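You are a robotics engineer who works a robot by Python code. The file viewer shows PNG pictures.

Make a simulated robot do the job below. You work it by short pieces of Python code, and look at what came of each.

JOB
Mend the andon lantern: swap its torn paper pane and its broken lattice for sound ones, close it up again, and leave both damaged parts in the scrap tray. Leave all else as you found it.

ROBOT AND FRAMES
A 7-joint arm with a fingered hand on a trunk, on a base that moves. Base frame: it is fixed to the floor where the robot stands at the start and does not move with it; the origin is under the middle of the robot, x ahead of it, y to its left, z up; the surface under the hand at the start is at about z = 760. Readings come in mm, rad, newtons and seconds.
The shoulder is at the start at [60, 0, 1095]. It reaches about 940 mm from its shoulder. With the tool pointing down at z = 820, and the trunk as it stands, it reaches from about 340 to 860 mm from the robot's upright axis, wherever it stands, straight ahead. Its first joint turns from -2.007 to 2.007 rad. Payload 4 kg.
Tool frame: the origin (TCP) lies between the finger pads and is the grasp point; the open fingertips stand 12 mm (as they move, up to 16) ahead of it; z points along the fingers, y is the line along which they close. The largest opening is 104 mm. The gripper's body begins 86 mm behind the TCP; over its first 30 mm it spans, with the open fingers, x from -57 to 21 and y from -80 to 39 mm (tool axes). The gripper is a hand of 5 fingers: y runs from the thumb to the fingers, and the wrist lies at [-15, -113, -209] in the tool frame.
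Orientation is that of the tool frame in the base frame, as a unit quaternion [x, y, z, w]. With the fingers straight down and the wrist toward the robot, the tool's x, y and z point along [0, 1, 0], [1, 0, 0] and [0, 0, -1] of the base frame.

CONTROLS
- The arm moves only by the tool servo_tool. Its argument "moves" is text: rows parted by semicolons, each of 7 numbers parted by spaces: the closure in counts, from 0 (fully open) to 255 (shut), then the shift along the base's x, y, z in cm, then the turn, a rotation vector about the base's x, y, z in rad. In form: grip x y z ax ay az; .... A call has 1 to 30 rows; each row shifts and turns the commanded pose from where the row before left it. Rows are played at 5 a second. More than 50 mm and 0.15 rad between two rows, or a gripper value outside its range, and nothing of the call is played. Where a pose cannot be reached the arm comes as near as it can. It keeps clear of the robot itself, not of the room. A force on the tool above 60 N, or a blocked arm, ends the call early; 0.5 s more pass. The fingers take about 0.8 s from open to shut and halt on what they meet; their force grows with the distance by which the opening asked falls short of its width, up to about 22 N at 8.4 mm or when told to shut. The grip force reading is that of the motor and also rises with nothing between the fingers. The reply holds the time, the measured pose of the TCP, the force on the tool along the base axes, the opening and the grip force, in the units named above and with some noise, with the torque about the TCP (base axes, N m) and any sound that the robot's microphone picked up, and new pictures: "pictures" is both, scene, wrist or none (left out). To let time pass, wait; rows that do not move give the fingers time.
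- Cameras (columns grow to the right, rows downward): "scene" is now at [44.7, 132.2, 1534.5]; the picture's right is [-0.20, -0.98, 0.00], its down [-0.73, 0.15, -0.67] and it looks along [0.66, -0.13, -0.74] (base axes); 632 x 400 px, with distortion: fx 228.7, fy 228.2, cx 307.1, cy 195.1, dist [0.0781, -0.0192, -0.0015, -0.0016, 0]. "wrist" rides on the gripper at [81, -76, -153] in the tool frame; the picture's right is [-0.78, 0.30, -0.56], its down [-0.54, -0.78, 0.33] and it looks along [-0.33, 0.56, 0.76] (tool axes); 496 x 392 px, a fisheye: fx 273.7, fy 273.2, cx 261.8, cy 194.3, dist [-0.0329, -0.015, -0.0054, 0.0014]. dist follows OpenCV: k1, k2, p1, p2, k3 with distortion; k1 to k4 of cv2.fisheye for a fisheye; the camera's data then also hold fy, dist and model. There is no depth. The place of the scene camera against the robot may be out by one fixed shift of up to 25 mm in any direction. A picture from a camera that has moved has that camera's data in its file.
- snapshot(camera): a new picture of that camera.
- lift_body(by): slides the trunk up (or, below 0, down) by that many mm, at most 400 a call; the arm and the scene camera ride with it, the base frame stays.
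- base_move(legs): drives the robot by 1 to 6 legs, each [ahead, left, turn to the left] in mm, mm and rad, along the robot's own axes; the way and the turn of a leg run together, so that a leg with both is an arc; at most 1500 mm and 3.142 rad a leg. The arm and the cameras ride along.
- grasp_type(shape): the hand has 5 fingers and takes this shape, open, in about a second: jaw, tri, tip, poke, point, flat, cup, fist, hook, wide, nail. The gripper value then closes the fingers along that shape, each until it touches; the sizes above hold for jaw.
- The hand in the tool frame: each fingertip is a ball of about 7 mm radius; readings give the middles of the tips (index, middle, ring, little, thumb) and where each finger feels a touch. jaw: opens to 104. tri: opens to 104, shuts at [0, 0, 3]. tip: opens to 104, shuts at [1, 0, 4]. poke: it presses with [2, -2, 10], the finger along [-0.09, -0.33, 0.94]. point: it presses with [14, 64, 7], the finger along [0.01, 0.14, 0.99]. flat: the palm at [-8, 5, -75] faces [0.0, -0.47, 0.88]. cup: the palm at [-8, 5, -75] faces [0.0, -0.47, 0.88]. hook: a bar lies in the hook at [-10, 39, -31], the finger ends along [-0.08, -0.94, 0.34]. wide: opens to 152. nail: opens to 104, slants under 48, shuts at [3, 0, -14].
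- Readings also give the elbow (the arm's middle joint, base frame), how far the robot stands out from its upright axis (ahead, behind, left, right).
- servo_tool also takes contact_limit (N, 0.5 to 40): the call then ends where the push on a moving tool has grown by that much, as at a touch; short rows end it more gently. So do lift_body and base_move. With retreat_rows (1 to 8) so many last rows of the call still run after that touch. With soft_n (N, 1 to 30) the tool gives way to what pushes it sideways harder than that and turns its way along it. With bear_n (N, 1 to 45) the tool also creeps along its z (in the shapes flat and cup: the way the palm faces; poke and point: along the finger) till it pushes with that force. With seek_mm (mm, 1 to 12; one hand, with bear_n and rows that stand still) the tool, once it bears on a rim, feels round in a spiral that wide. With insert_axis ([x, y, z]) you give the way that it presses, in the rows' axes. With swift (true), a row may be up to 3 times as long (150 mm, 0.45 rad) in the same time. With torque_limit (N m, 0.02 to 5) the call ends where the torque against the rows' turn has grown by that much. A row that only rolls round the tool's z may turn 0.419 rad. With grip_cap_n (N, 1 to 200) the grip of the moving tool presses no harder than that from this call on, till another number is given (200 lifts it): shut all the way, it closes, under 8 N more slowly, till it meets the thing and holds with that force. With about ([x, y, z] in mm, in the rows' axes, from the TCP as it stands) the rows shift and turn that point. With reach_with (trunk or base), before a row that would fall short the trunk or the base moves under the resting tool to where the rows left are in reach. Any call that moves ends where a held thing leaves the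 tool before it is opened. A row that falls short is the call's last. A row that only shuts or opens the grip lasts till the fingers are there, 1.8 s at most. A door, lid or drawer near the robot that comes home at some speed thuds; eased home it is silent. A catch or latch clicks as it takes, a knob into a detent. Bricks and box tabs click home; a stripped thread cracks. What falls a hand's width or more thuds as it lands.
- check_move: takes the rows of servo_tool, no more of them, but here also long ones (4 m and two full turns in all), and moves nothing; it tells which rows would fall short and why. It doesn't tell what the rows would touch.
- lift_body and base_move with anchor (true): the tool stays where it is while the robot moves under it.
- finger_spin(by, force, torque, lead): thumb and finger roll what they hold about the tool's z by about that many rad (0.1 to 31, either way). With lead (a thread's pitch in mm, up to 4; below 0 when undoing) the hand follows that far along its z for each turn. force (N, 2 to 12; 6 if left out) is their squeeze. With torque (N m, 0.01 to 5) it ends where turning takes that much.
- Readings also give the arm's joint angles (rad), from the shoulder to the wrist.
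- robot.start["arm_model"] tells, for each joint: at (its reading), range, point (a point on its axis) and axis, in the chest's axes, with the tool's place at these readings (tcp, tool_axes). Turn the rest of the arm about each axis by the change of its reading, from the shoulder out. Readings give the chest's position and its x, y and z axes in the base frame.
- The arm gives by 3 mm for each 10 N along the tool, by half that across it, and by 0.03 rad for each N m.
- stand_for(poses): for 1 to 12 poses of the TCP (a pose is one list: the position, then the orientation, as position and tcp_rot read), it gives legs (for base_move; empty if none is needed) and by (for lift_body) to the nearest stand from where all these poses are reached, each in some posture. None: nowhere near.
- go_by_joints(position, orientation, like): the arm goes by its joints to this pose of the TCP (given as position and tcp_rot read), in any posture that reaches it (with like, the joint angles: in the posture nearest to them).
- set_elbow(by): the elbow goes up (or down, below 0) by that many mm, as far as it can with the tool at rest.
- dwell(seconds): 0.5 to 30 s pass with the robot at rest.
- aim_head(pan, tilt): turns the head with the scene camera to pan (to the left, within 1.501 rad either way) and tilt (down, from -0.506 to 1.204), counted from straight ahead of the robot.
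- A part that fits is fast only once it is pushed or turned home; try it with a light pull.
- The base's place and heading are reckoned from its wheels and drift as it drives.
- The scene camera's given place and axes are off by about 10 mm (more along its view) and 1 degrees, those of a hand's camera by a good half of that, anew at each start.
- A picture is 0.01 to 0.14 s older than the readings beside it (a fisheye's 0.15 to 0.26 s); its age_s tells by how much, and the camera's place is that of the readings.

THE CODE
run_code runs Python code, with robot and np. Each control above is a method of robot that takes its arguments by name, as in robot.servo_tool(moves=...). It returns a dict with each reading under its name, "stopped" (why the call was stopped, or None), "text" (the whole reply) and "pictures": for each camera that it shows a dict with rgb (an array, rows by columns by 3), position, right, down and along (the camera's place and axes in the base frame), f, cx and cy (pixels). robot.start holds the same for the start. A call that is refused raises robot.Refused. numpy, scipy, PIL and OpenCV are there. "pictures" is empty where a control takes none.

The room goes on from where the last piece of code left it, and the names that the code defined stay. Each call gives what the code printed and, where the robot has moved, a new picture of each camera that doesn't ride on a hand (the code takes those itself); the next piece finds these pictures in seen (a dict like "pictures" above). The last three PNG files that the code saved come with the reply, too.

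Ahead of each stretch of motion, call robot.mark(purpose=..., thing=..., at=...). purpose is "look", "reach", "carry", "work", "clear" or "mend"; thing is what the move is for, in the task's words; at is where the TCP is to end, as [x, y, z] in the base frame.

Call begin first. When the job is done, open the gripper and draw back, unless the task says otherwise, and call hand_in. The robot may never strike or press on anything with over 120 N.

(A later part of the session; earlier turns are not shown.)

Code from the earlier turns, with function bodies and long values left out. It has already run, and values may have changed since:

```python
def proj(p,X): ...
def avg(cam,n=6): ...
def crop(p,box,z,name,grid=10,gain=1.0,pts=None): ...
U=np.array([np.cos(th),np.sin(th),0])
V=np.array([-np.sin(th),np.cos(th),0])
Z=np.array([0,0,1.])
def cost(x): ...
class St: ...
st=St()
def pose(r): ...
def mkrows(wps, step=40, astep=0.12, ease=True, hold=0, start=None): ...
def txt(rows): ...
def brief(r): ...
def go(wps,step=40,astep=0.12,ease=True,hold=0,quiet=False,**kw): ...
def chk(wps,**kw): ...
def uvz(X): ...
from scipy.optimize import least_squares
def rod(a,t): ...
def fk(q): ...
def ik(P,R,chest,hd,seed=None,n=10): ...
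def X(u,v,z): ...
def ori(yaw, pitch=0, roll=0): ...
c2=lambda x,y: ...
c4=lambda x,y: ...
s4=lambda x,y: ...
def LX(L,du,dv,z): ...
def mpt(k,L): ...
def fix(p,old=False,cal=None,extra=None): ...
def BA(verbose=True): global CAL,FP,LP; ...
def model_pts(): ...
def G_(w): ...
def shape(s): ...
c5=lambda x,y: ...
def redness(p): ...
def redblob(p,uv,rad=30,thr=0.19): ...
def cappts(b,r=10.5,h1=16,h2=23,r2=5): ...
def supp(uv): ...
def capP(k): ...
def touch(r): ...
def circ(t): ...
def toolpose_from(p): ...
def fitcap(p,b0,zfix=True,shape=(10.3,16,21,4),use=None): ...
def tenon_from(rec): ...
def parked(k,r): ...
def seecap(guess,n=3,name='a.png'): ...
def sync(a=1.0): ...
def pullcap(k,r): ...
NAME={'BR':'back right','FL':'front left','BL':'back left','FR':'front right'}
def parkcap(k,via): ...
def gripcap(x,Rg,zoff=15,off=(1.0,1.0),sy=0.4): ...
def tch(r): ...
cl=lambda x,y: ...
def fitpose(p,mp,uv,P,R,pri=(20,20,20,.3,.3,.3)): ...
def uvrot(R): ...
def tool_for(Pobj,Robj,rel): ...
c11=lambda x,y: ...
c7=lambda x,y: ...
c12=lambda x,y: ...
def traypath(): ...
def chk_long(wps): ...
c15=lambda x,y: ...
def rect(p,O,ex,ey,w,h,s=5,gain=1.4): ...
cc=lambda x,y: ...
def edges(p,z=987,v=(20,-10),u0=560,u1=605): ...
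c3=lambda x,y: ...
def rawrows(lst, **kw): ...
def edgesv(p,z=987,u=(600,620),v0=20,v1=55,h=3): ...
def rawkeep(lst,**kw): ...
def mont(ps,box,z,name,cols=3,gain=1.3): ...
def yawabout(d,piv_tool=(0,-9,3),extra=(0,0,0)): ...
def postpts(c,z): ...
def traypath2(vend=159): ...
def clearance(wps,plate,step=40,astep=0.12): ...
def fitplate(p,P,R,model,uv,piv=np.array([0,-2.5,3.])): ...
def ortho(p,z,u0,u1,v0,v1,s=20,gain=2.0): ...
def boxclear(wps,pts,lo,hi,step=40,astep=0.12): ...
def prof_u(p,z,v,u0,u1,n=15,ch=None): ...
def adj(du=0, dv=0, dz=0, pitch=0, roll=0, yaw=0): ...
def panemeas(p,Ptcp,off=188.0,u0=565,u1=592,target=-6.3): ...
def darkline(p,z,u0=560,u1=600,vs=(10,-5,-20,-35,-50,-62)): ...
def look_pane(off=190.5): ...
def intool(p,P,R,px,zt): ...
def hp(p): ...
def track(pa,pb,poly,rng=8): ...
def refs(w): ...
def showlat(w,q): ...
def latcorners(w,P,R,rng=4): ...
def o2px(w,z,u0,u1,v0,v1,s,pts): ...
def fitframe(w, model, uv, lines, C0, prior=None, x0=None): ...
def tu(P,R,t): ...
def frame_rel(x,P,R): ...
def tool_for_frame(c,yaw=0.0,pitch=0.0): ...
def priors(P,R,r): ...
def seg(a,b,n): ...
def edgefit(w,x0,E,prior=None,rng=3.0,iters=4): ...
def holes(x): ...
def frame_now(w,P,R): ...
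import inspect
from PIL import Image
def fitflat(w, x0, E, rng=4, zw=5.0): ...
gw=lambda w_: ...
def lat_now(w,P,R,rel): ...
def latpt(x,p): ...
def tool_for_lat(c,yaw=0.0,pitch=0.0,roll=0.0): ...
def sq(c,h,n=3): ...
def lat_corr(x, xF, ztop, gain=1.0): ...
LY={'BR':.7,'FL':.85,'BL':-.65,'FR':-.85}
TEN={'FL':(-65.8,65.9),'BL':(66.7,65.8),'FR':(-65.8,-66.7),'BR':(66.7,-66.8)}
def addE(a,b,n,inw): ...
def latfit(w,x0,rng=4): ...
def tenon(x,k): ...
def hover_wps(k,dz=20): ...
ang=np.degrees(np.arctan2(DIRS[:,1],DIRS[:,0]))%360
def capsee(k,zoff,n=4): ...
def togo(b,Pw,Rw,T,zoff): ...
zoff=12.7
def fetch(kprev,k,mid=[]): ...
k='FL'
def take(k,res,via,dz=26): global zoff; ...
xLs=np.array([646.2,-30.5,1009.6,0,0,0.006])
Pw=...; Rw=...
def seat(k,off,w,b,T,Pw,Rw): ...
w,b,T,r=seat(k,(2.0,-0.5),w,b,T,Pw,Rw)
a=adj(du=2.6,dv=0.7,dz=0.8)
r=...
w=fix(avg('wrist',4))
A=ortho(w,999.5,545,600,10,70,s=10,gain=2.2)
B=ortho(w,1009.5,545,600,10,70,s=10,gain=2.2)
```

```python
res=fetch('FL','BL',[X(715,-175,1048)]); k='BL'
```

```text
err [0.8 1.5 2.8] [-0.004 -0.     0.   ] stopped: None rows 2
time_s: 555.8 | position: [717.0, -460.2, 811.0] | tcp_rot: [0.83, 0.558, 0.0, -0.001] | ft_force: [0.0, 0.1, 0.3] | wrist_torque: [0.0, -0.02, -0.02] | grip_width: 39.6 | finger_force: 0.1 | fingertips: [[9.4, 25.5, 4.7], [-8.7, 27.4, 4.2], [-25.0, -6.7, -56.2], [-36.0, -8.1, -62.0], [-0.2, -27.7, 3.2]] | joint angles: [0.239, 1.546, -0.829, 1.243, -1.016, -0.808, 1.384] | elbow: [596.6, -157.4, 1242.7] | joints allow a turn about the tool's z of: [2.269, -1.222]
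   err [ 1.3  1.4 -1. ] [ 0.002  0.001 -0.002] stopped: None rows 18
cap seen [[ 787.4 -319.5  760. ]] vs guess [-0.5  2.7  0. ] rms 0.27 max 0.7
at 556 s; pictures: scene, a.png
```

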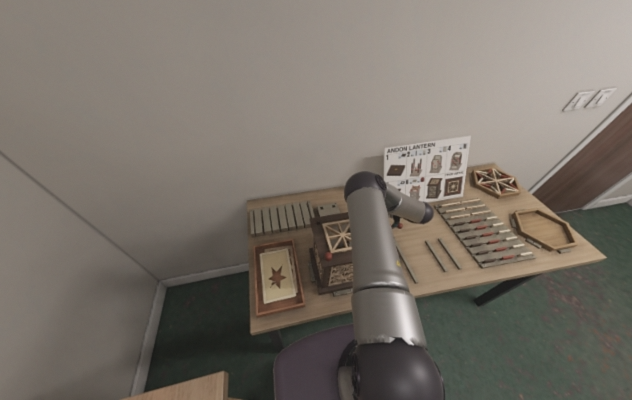

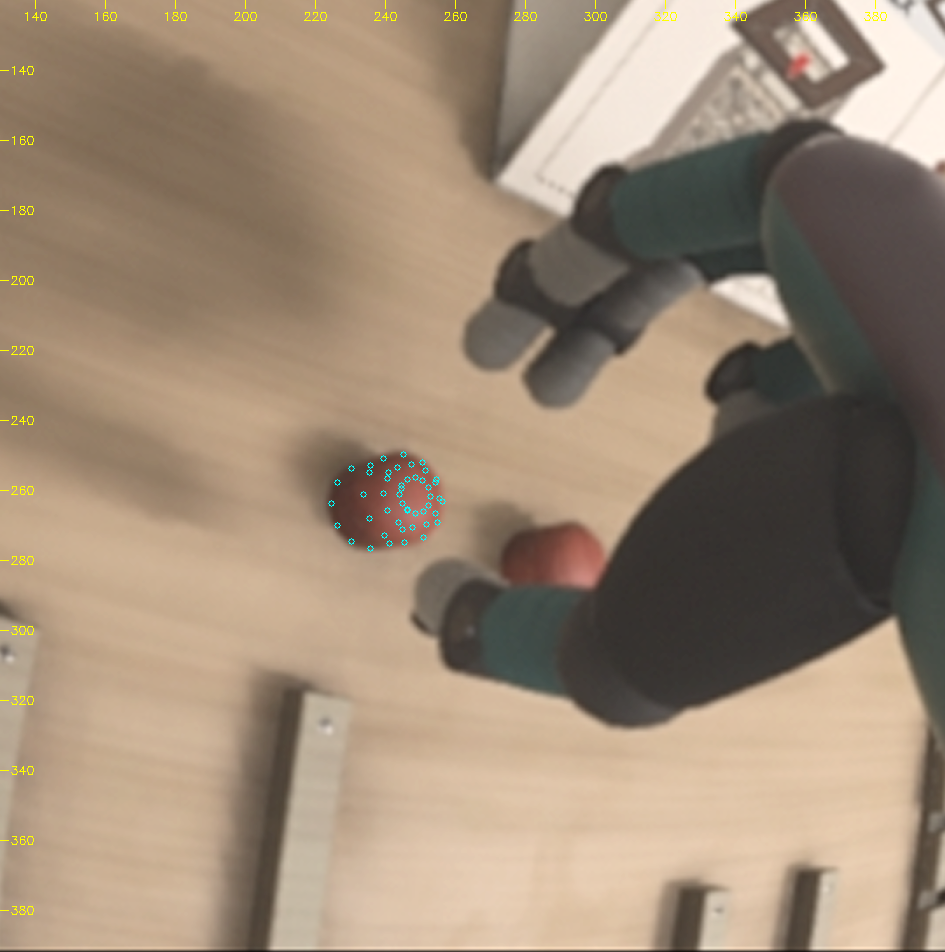

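```python
exec(inspect.getsource(take).replace('zoff=15.5','zoff=14.7'))
RIM=(ang>=164)&(ang<=256)
def rimfit(w,b0):
    s=supp(redblob(w,proj(w,b0+Z*10)[0],rad=36))
    a=np.linspace(0,2*np.pi,48,endpoint=False); ring=np.c_[np.cos(a),np.sin(a),0*a]*10.2
    use=(ang>=164)&(ang<=241)
    f=lambda x:(supp(proj(w,np.r_[x,b0[2]]+ring))-s)[use]
    o=least_squares(f,b0[:2]); return np.r_[o.x,b0[2]],o.fun.round(1)
ok=take('BL',res,[X(745,-190,1056),X(722,-50,1062)])
if ok:
    w,b,T,Pw,Rw=capsee(k,zoff)
    br,e=rimfit(w,b); print('rim',uvz(br),e)
    crop(w,(130,100,410,380),3.5,'a.png',grid=20,gain=1.5,pts=np.array([T]))
    t=uvz(T)[0]; Image.fromarray(np.hstack([ortho(w,1010,t[0]-28,t[0]+28,t[1]-25,t[1]+30,s=11,gain=2.2),ortho(w,999.5,t[0]-28,t[0]+28,t[1]-25,t[1]+30,s=11,gain=2.2)])).save('t.png')
    print(uvz(w['position']))
```

```text
err [ 0.4 -0.5  0.9] [ 0.002  0.001 -0.002] stopped: None rows 4
cap in tool [-0.7 -1.3 15.2] [714.3, -459.9, 775.6] [-0.1, -0.6, -0.6] None
time_s: 559.4 | position: [713.2, -459.9, 776.8] | tcp_rot: [0.83, 0.558, 0.0, -0.001] | ft_force: [-0.1, 0.7, 0.3] | mean force: [-0.1, -0.09, 0.5] | wrist_torque: [0.0, -0.02, 0.03] | grip_width: 15.0 | finger_force: 15.2 | fingertips: [[8.9, 12.9, 4.2], [-8.6, 13.1, 3.8], [-25.4, -7.0, -57.4], [-37.0, -7.9, -64.9], [-0.4, -15.7, 2.6]] | touch: [[6.5, 10.4, 4.2], [-7.1, 9.1, 1.9], -, -, [-0.2, -9.8, 3.3]] | joint angles: [0.265, 1.616, -0.796, 1.187, -0.965, -0.778, 1.339] | elbow: [593.5, -169.5, 1222.1] | joints allow a turn about the tool's z of: [2.269, -1.222]
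   err [1.2 0.1 2.1] [ 0.002  0.001 -0.002] stopped: None rows 5
felt (array([0.51992218, 1.17235254]), np.float64(10.995945083575723))
zoff 16.799999999999955
time_s: 563.5 | position: [704.8, -92.5, 1056.5] | tcp_rot: [0.934, 0.358, -0.004, 0.001] | ft_force: [-0.4, -0.3, 0.0] | wrist_torque: [0.03, 0.0, 0.0] | grip_width: 13.0 | finger_force: 15.2 | fingertips: [[8.9, 12.9, 4.2], [-9.1, 11.7, 3.9], [-25.4, -4.3, -66.1], [-37.5, -5.0, -71.4], [-0.4, -15.7, 2.6]] | touch: [[6.3, 9.6, 4.2], [-5.6, 9.4, 3.6], -, -, [0.4, -10.5, 2.9]] | joint angles: [-1.194, 1.005, -1.333, 2.124, -1.834, -0.464, 2.92] | elbow: [438.3, 234.6, 1427.0] | joints allow a turn about the tool's z of: [0.0, 0.0]
   err [-1.4  3.2  3.7] [-0.005  0.007 -0.004] stopped: None rows 17
cap in tool [-1.4  0.1 16.8] rms 0.32 | free [-1.4  0.1 16.8] 0.32 | touch [0.5 0.4]
lattice [ 6.46922e+02 -2.60080e+01  1.40000e-02] 0.29 65 tenon [[ 712.7   40.7 1010. ]] cap bottom [[ 711.    37.5 1039.2]] to go [[  1.7   3.2 -29.2]]
rim [[ 710.9   37.8 1039.2]] [ 0.1  0.  -0.1 -0.2  0.   0.1]
[[ 708.9  156.4 1206.1]]
at 564 s; pictures: scene, a.png, t.png
```

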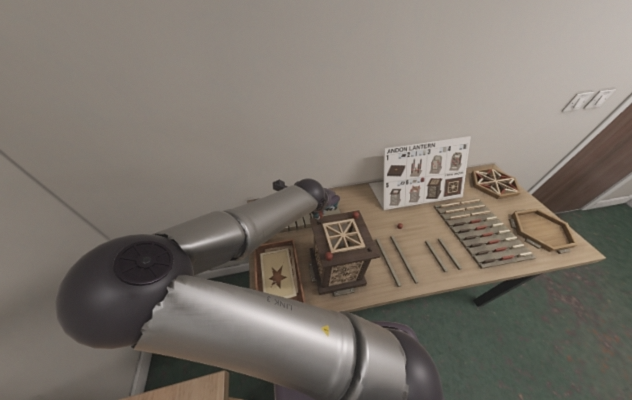

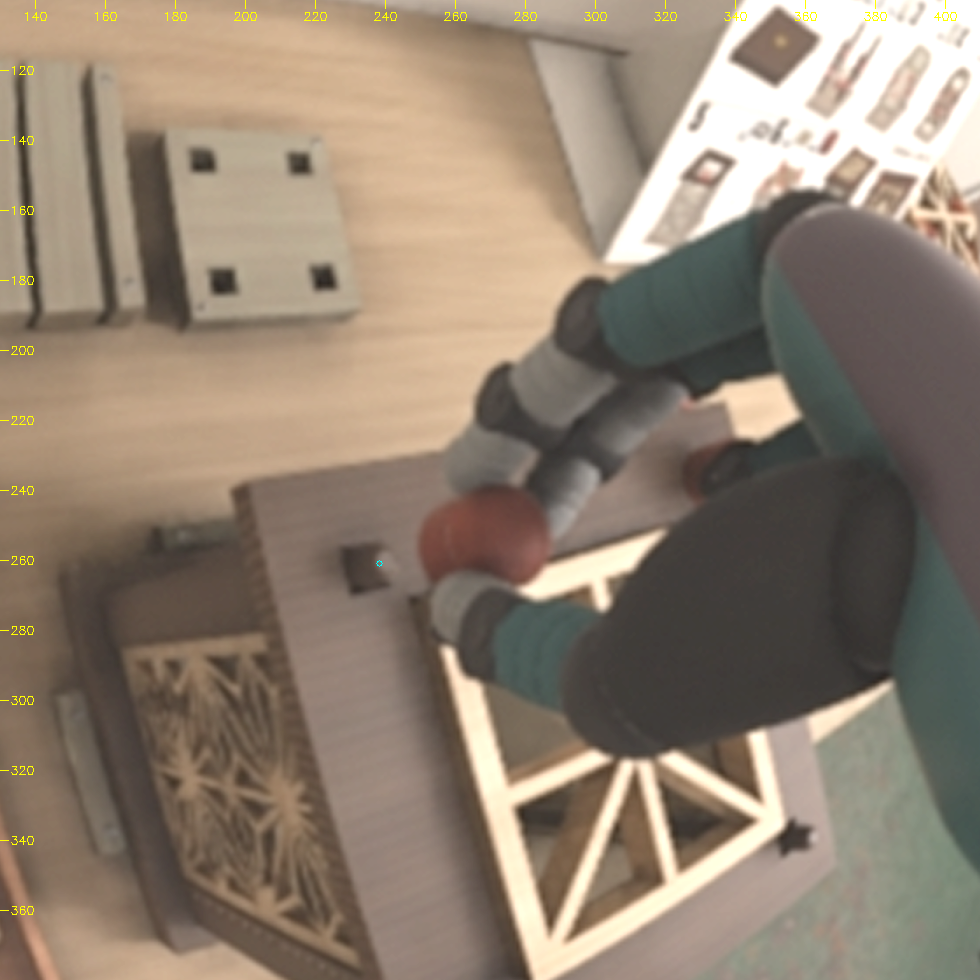

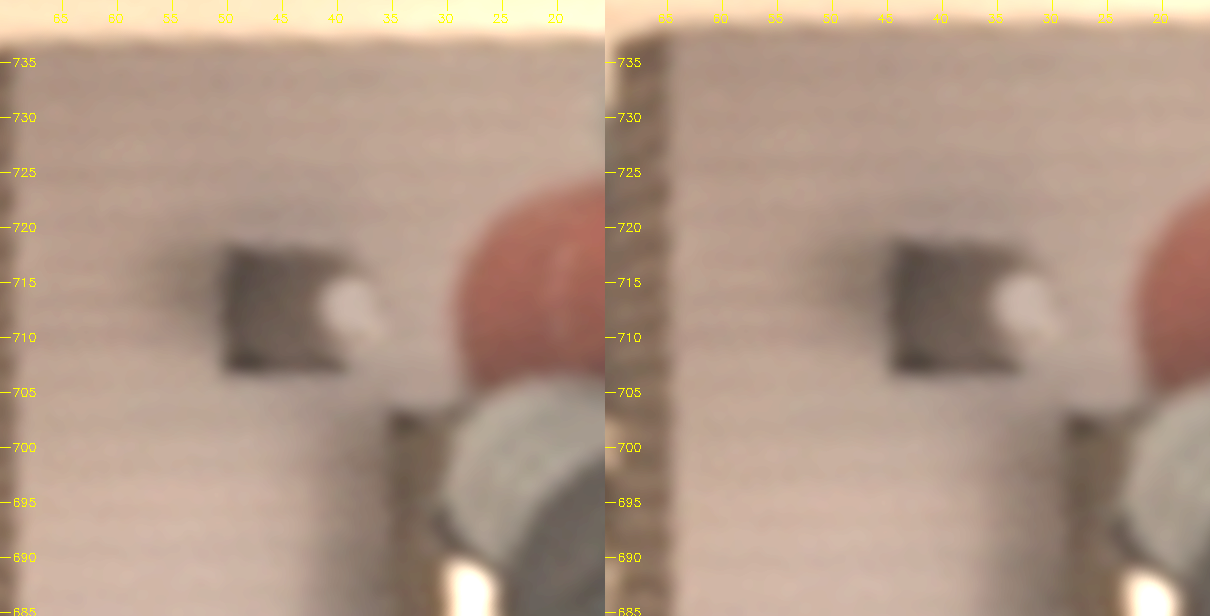

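```python
chk([adj(du=1.8,dv=1.2,dz=-26),adj(du=1.8,dv=1.2,dz=-45)])
rows,_=mkrows([adj(du=1.8,dv=1.2,dz=-45)])
if robot.check_move(moves=txt(rows))['text'].startswith('every row'):
    w,b,T,r=seat(k,(0.0,-1.9),w,b,T,Pw,Rw)
    t=uvz(T)[0]; Image.fromarray(np.hstack([ortho(w,1009.5,t[0]-28,t[0]+28,t[1]-25,t[1]+30,s=11,gain=2.2),ortho(w,999.5,t[0]-28,t[0]+28,t[1]-25,t[1]+30,s=11,gain=2.2)])).save('t.png')
```

```text
2 every row is in reach
fingertips at the last pose, as now bent (base frame): [[724.0, -98.0, 1005.0], [710.0, -109.0, 1005.0], [687.0, -108.0, 1075.0], [677.0, -115.0, 1080.0], [697.0, -83.0, 1006.0]]
   err [1.5 1.4 2.1] [-0.005  0.009 -0.001] stopped: None rows 6
cap in tool [-1.5  0.1 16.8] rms 0.28 | free [-1.5  0.1 16.8] 0.28 | touch [-0.3 -0.2]
lattice [ 6.45782e+02 -2.61430e+01  1.00000e-02] 0.28 60 tenon [[ 711.8   40.3 1010. ]] cap bottom [[ 711.7   36.  1012.6]] to go [[ 0.2  4.3 -2.6]]
d [-0.   1.9 -2.6]
time_s: 566.4 | position: [707.1, -92.0, 1019.7] | tcp_rot: [0.934, 0.358, -0.004, 0.002] | ft_force: [0.1, 0.2, 0.7] | wrist_torque: [0.02, 0.0, -0.01] | grip_width: 13.0 | finger_force: 15.1 | fingertips: [[8.9, 12.9, 4.2], [-9.1, 11.7, 3.9], [-25.4, -4.3, -66.1], [-37.5, -5.0, -71.4], [-0.4, -15.7, 2.6]] | touch: [[5.8, 8.8, 4.7], [-5.9, 9.6, 3.7], -, -, [0.4, -11.3, 3.0]] | joint angles: [-1.126, 1.03, -1.199, 2.121, -1.681, -0.375, 2.813] | elbow: [452.8, 227.4, 1414.5] | joints allow a turn about the tool's z of: [0.0, 0.0]
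   err [-0.6  1.7  2.7] [-0.007  0.006 -0.004] stopped: None rows 5
time_s: 568.0 | position: [708.9, -93.5, 1013.0] | tcp_rot: [0.933, 0.36, -0.002, 0.003] | ft_force: [0.0, -0.1, 7.1] | mean force: [-0.06, 0.0, 7.17] | wrist_torque: [-0.01, -0.04, -0.01] | grip_width: 13.2 | finger_force: 14.4 | fingertips: [[8.9, 11.9, 3.6], [-9.1, 11.7, 3.9], [-25.4, -4.3, -66.1], [-37.5, -5.0, -71.4], [-0.9, -16.0, 2.6]] | touch: [[5.9, 9.0, 3.8], [-5.9, 8.2, 4.1], -, -, [-0.9, -11.4, 2.0]] | joint angles: [-1.108, 1.033, -1.175, 2.119, -1.639, -0.356, 2.777] | elbow: [460.6, 224.8, 1412.7] | joints allow a turn about the tool's z of: [0.0, 0.0] | heard: snap
   err [1.2 0.2 4. ] [-0.007  0.002  0.001] stopped: None rows 7
cap in tool [-3.3  0.6 16.8] rms 0.32 | free [-2.5 -0.  15.6] 0.32 | touch [ 0.6 -0.6]
lattice [ 6.46609e+02 -2.65540e+01  6.00000e-03] 0.27 54 tenon [[ 712.9   39.6 1010. ]] cap bottom [[712.6  35.7 996.6]] to go [[ 0.4  3.9 13.4]]
[[ 714.    38.5 1013. ]]
at 568 s; pictures: scene, t.png
```

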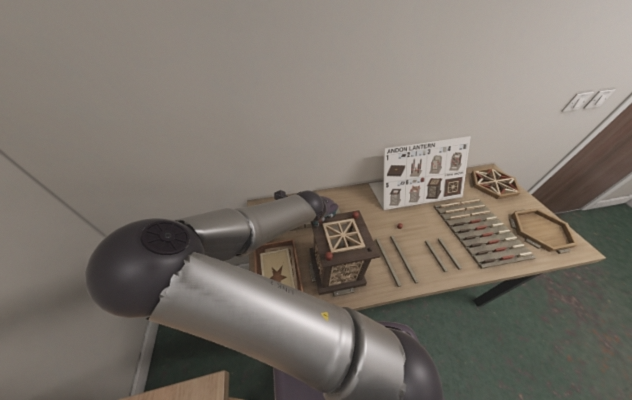

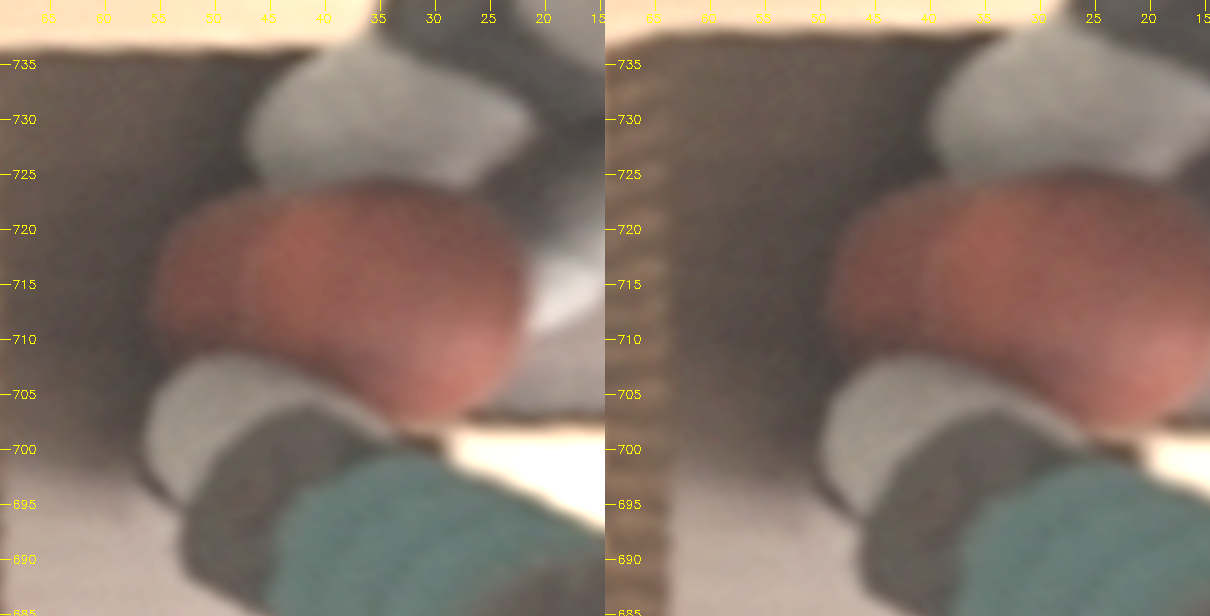

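```python
res=fetch('BL','FR',[X(745,-190,1050)]); k='FR'
```

```text
err [-1.   2.   1.4] [-0.005  0.007 -0.001] stopped: None rows 2
time_s: 575.6 | position: [699.6, -507.9, 815.4] | tcp_rot: [0.856, 0.516, 0.001, 0.001] | ft_force: [-0.1, 0.1, 0.4] | wrist_torque: [0.01, 0.02, 0.02] | grip_width: 39.4 | finger_force: 0.1 | fingertips: [[9.0, 27.0, 3.9], [-7.8, 26.7, 4.4], [-25.3, -6.5, -55.7], [-36.1, -9.6, -61.6], [0.2, -26.3, 3.2]] | joint angles: [0.326, 1.581, -0.859, 1.14, -1.051, -0.777, 1.499] | elbow: [584.7, -186.7, 1234.0] | joints allow a turn about the tool's z of: [0.698, -1.047]
   err [-0.9 -0.2  3.4] [-0.001 -0.003 -0.001] stopped: None rows 18
cap seen [[ 781.9 -371.1  760. ]] vs guess [-0.2 -0.9  0. ] rms 0.31 max 1.1
at 576 s; pictures: scene, a.png
```

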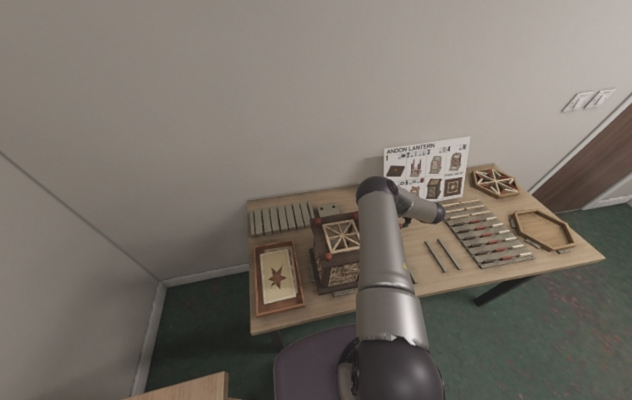

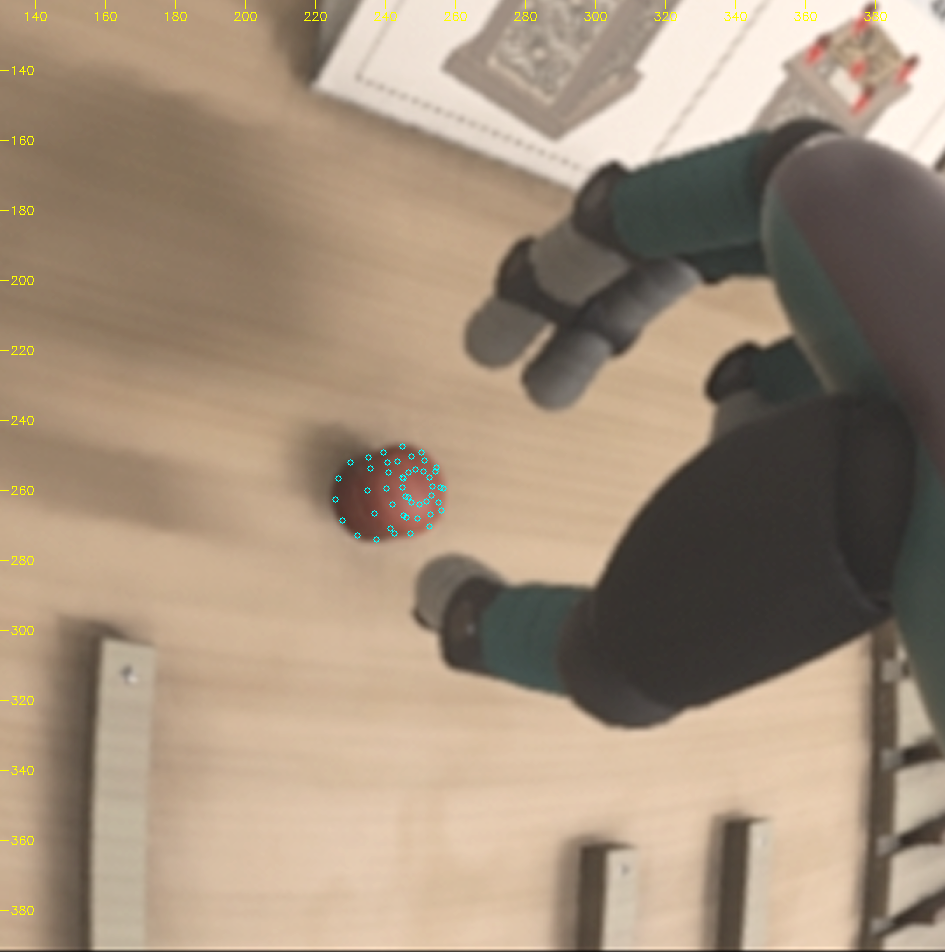

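```python
LY['FR']=-0.7
ok=take('FR',res,[X(670,-215,1045)])
if ok:
    w,b,T,Pw,Rw=capsee(k,zoff)
    br,e=rimfit(w,b); print('rim',uvz(br),e)
    crop(w,(130,100,410,380),3.5,'a.png',grid=20,gain=1.5,pts=np.array([T]))
    t=uvz(T)[0]; Image.fromarray(np.hstack([ortho(w,1010,t[0]-28,t[0]+28,t[1]-30,t[1]+25,s=11,gain=2.2),ortho(w,999.5,t[0]-28,t[0]+28,t[1]-30,t[1]+25,s=11,gain=2.2)])).save('t.png')
    print(uvz(w['position']))
```

```text
err [1.2 0.  2. ] [ 0.001 -0.002 -0.001] stopped: None rows 4
cap in tool [ 0.6  0.  15.9] [700.1, -509.0, 776.7] [0.2, -0.7, -0.6] None
time_s: 579.8 | position: [700.0, -509.2, 776.9] | tcp_rot: [0.856, 0.516, 0.001, 0.001] | ft_force: [0.8, 0.7, -0.2] | mean force: [-0.15, 0.02, 0.05] | wrist_torque: [0.0, 0.0, -0.01] | grip_width: 12.7 | finger_force: 14.9 | fingertips: [[8.7, 12.1, 3.7], [-7.6, 9.8, 4.0], [-25.7, -6.8, -63.2], [-36.2, -6.8, -68.3], [1.6, -17.7, 2.9]] | touch: [[6.4, 7.8, 3.1], [-5.9, 7.2, 3.9], -, -, [2.0, -12.1, 2.5]] | joint angles: [0.363, 1.663, -0.827, 1.051, -1.016, -0.735, 1.475] | elbow: [577.7, -199.5, 1206.8] | joints allow a turn about the tool's z of: [0.698, -0.873]
   err [ 1.1 -0.2  2.2] [-0.001 -0.003 -0.001] stopped: None rows 5
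felt (array([ 0.68279643, -1.37232685]), np.float64(10.80823743588821))
zoff 16.899999999999977
time_s: 583.9 | position: [557.3, -204.1, 1055.0] | tcp_rot: [0.941, 0.337, -0.004, 0.001] | ft_force: [-0.2, -0.3, -0.3] | wrist_torque: [0.0, 0.01, 0.02] | grip_width: 12.8 | finger_force: 14.8 | fingertips: [[8.7, 12.1, 3.7], [-8.2, 11.2, 3.5], [-25.1, -4.4, -65.4], [-37.4, -5.2, -71.2], [-0.2, -16.6, 3.0]] | touch: [[5.8, 7.6, 3.5], [-6.5, 7.3, 3.8], -, -, [1.7, -11.7, 3.3]] | joint angles: [-0.88, 0.71, -1.374, 2.484, -1.155, -0.438, 1.744] | elbow: [453.5, 131.8, 1501.5] | joints allow a turn about the tool's z of: [3.665, -6.109]
   err [ 4.2 -0.4  2.1] [-0.005  0.007  0.002] stopped: None rows 15
cap in tool [ 0.1 -0.8 16.9] rms 0.22 | free [-0.6 -0.1 18.1] 0.21 | touch [-0.1 -1.2]
lattice [ 6.45981e+02 -3.01080e+01  7.00000e-03] 0.18 101 tenon [[ 580.6  -97.3 1010. ]] cap bottom [[ 584.2  -98.6 1037. ]] to go [[ -3.6   1.4 -27. ]]
rim [[ 584.3  -98.7 1037. ]] [-0.   0.1 -0.  -0.   0.  -0. ]
[[ 588.2   18.7 1203.9]]
at 584 s; pictures: scene, a.png, t.png
```

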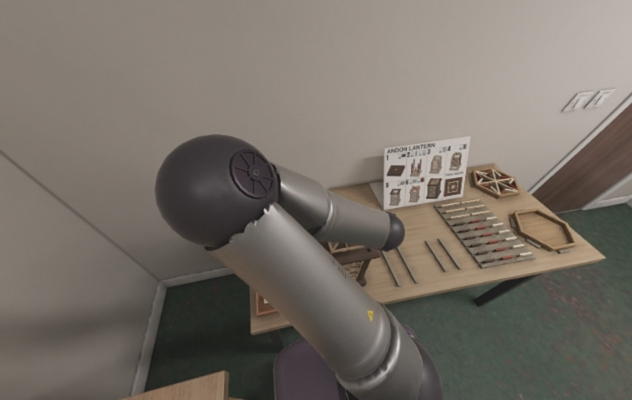

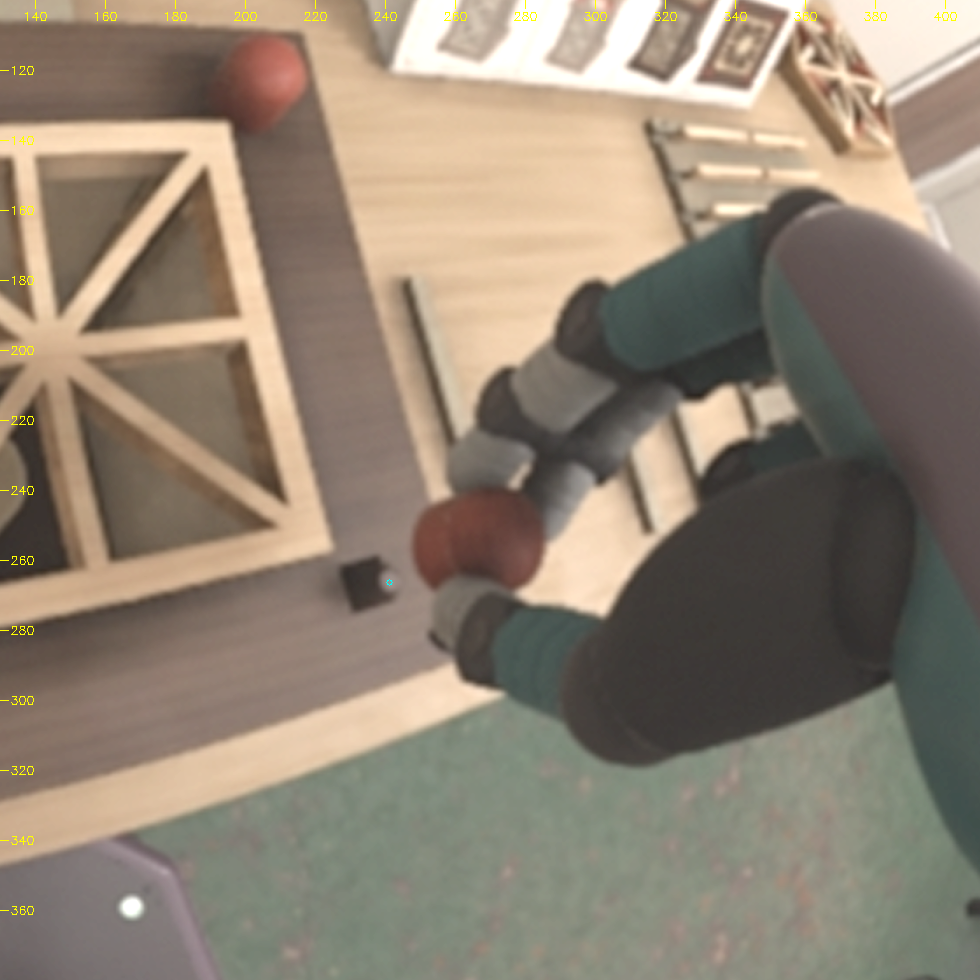

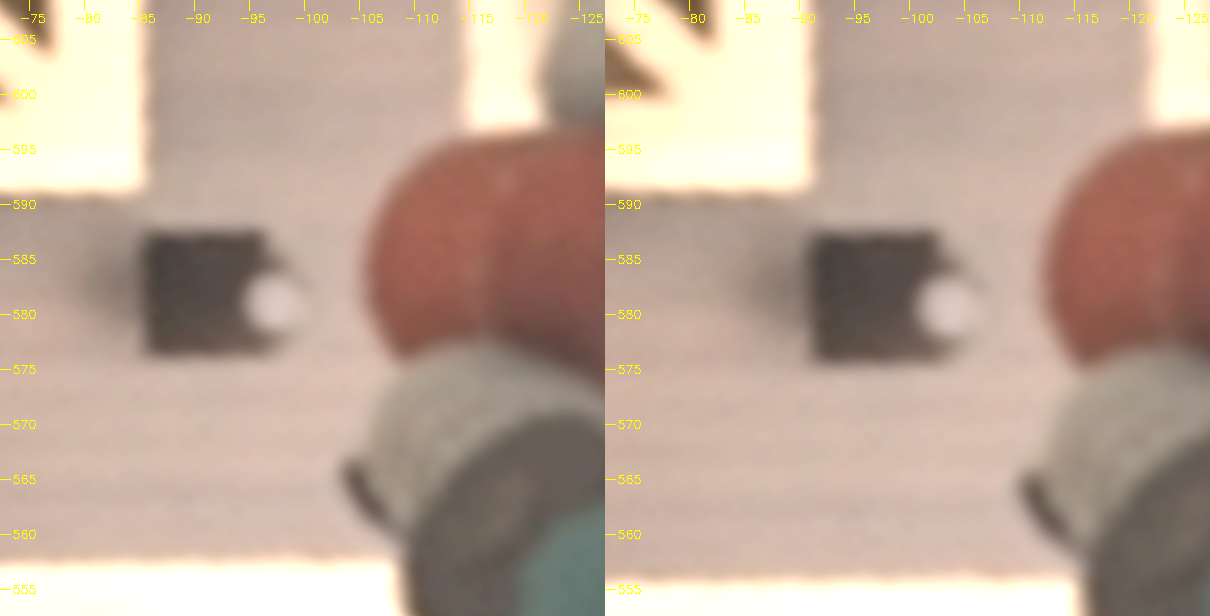

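```python
rows,_=mkrows([adj(du=-3.4,dv=1.4,dz=-45)])
t_=robot.check_move(moves=txt(rows))['text']; print(t_[:80])
if t_.startswith('every row'):
    w,b,T,r=seat(k,(0.4,0.1),w,b,T,Pw,Rw)
    t=uvz(T)[0]; Image.fromarray(np.hstack([ortho(w,1009.5,t[0]-28,t[0]+28,t[1]-30,t[1]+25,s=11,gain=2.2),ortho(w,999.5,t[0]-28,t[0]+28,t[1]-30,t[1]+25,s=11,gain=2.2)])).save('t.png')
```

```text
every row is in reach
fingertips at the last pose, as now bent (base frame): [[5
   err [1.1 1.2 2.2] [-0.005  0.007  0.004] stopped: None rows 5
cap in tool [ 0.1 -1.  16.9] rms 0.27 | free [-0.9 -0.  18.7] 0.26 | touch [ 0.7 -1.8]
lattice [ 6.45792e+02 -2.83690e+01  9.00000e-03] 0.31 87 tenon [[ 580.6  -95.7 1010. ]] cap bottom [[ 580.   -96.3 1013.4]] to go [[ 0.6  0.6 -3.4]]
d [ 1.2  0.3 -3.4]
time_s: 586.6 | position: [553.1, -201.1, 1020.4] | tcp_rot: [0.941, 0.337, -0.005, 0.001] | ft_force: [1.6, 0.1, 0.1] | wrist_torque: [-0.01, 0.0, 0.0] | grip_width: 12.0 | finger_force: 15.0 | fingertips: [[9.1, 11.2, 4.5], [-8.2, 11.2, 3.5], [-25.6, -3.8, -64.9], [-37.4, -5.2, -71.2], [-0.5, -16.4, 2.3]] | touch: [[6.6, 7.9, 3.0], [-7.6, 7.3, 4.1], -, -, [0.1, -12.0, 1.9]] | joint angles: [-0.805, 0.895, -1.26, 2.503, -0.911, -0.581, 1.634] | elbow: [501.3, 141.0, 1456.3] | joints allow a turn about the tool's z of: [3.84, -6.109]
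   err [1.7 0.6 1.9] [-0.005  0.009  0.002] stopped: None rows 5
time_s: 588.2 | position: [553.6, -202.9, 1013.6] | tcp_rot: [0.941, 0.337, -0.003, 0.002] | ft_force: [0.5, -0.9, 7.2] | mean force: [0.75, -0.21, 8.04] | wrist_torque: [-0.04, -0.01, 0.01] | grip_width: 13.3 | finger_force: 15.1 | fingertips: [[9.1, 10.7, 3.2], [-8.1, 10.1, 4.4], [-25.6, -3.8, -64.9], [-37.4, -5.2, -71.2], [-0.5, -16.4, 2.3]] | touch: [[6.6, 8.0, 2.8], [-6.0, 7.4, 4.9], -, -, [0.1, -12.0, 2.2]] | joint angles: [-0.791, 0.944, -1.244, 2.503, -0.874, -0.618, 1.628] | elbow: [512.1, 146.4, 1443.8] | joints allow a turn about the tool's z of: [3.84, -6.109] | heard: snap
   err [ 2.2 -1.2  3.1] [-0.006  0.004  0.002] stopped: None rows 7
cap in tool [-1.9 -0.9 16.9] rms 1.23 | free [-11.7   8.1  33.1] 0.49 | touch [ 0.7 -1.1]
lattice [ 6.45488e+02 -2.85570e+01  2.00000e-03] 0.23 70 tenon [[ 579.8  -95.4 1010. ]] cap bottom [[579.3 -98.6 995.1]] to go [[ 0.5  3.2 14.9]]
[[ 581.5  -97.6 1013.6]]
at 588 s; pictures: scene, t.png
```

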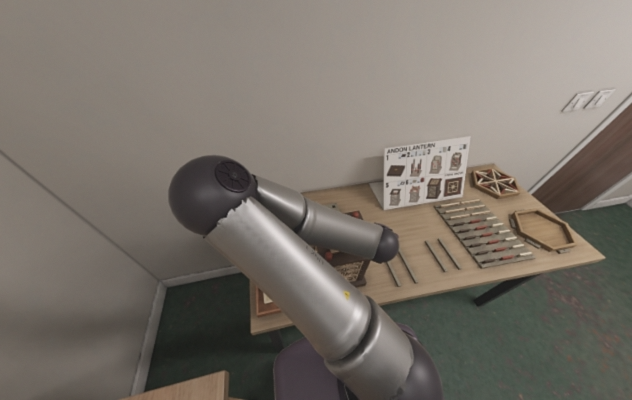

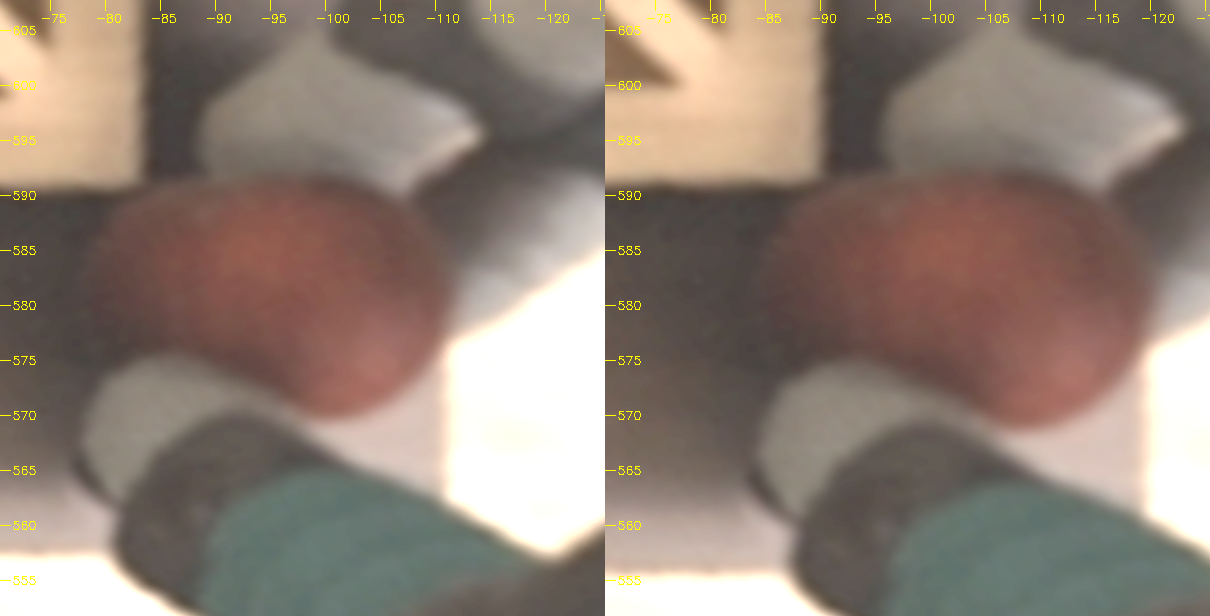

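```python
Pe=X(560,-290,1080)
robot.mark(purpose='clear',thing='mended lantern',at=Pe.round(0).tolist())
go([(st.P+1*Z,None,G_(36))],hold=1,quiet=True)
wps=[(st.P+40*Z,st.R,G_(38)),(X(572,-170,1078),ori(-0.3),G_(80)),(Pe,ori(0.3),0)]
rows,_=mkrows(wps); t_=robot.check_move(moves=txt(rows))['text']; print(t_[:80])
if t_.startswith('every row'):
    r=go(wps,hold=2)
s=fix(avg('scene',12)); w=fix(avg('wrist',8))
crop(s,(235,170,405,320),6,'a.png',grid=20,gain=1.3)
Image.fromarray(w['rgb']).resize((992,784),Image.LANCZOS).save('w.png')
Image.fromarray(s['rgb']).resize((1264,800),Image.LANCZOS).save('s.png')
```

```text
err [1.4 0.5 1. ] [-0.005  0.009  0.002] stopped: None rows 2
every row is in reach
fingertips at the last pose, as now bent (base frame): [[5
time_s: 594.8 | position: [498.8, -387.2, 1081.4] | tcp_rot: [0.664, 0.748, -0.002, 0.0] | ft_force: [-0.4, 1.3, -0.3] | mean force: [-0.11, 0.19, 0.05] | wrist_torque: [0.02, -0.02, 0.03] | grip_width: 97.2 | finger_force: 0.1 | fingertips: [[9.1, 57.8, 3.4], [-8.4, 59.5, 4.2], [-24.0, -7.7, -55.2], [-36.1, -8.5, -62.1], [0.3, -59.5, 1.9]] | joint angles: [0.309, 0.841, -1.11, 1.864, -1.7, -1.424, 0.843] | elbow: [508.0, -139.9, 1469.4] | joints allow a turn about the tool's z of: [1.745, -4.712]
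   err [1.7 0.9 1.4] [-0.003  0.003  0.004] stopped: None rows 13
at 598 s; pictures: scene, a.png, w.png, s.png
```

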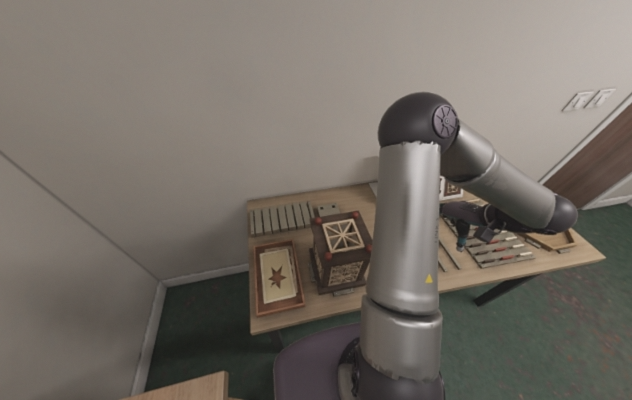

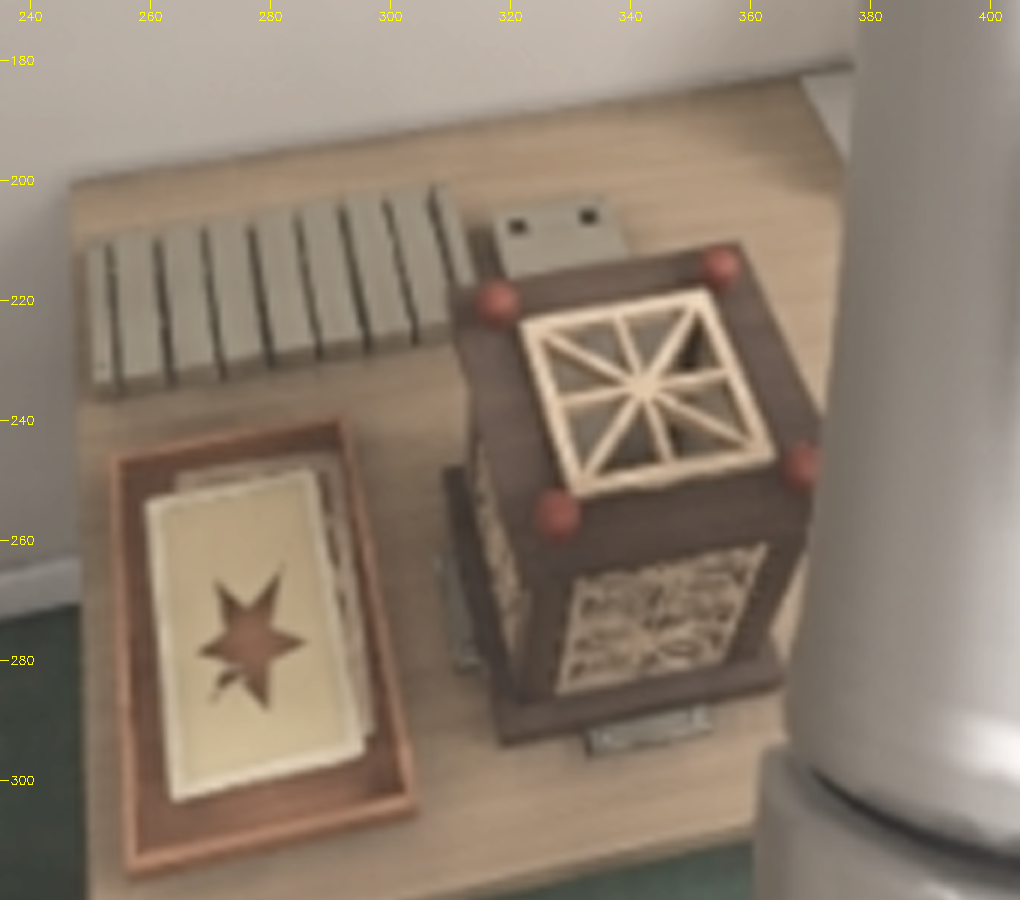

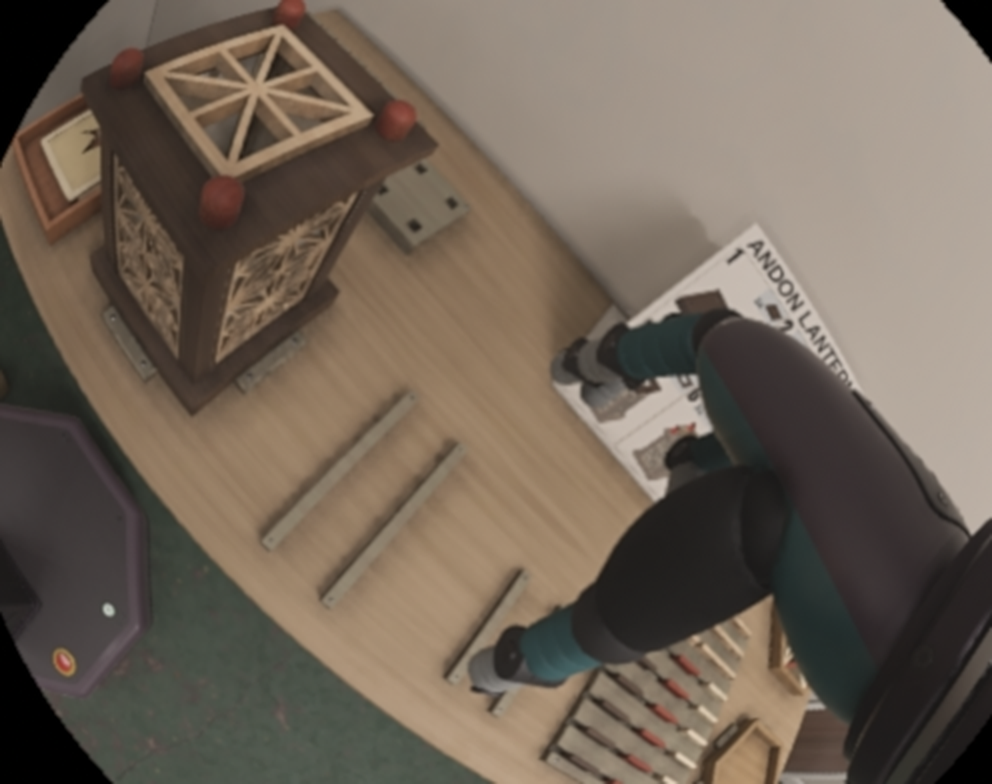

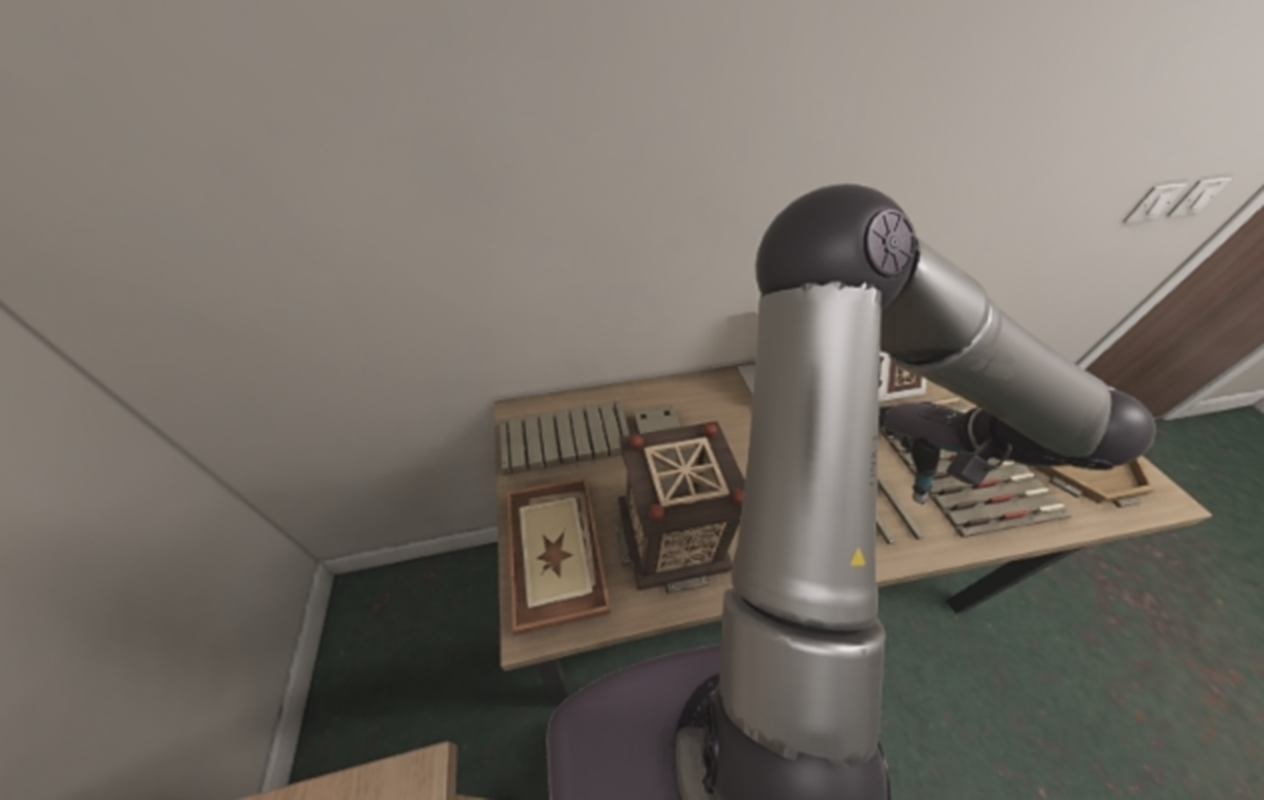

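```python
crop(w,(30,0,240,215),4.6,'a.png',grid=0,gain=1.8)
x,e,n=latfit(w,xLs); print(x.round(3),e,n)
for kk in TEN:
    T=tenon(x,kk); 
    try:
        bb,e=fitcap(w,T-Z*10.5); print(kk,uvz(bb-(T-Z*10.5)),np.std(e).round(2))
    except Exception as ex: print(kk,ex)
p0=robot.start['pictures']['scene']
Image.fromarray(p0['rgb']).resize((1264,800),Image.LANCZOS).save('s0.png')
```

```text
[ 6.435090e+02 -3.206300e+01  1.009595e+03 -0.000000e+00  1.000000e-03
  4.000000e-03] 0.1968989982525733 104
FL [[2.9 4.  0. ]] 0.37
BL [[2.3 2.2 0. ]] 0.39
FR [[2.9 3.5 0. ]] 0.32
BR [[1.9 3.4 0. ]] 0.27
at 598 s; pictures: a.png, s0.png
```

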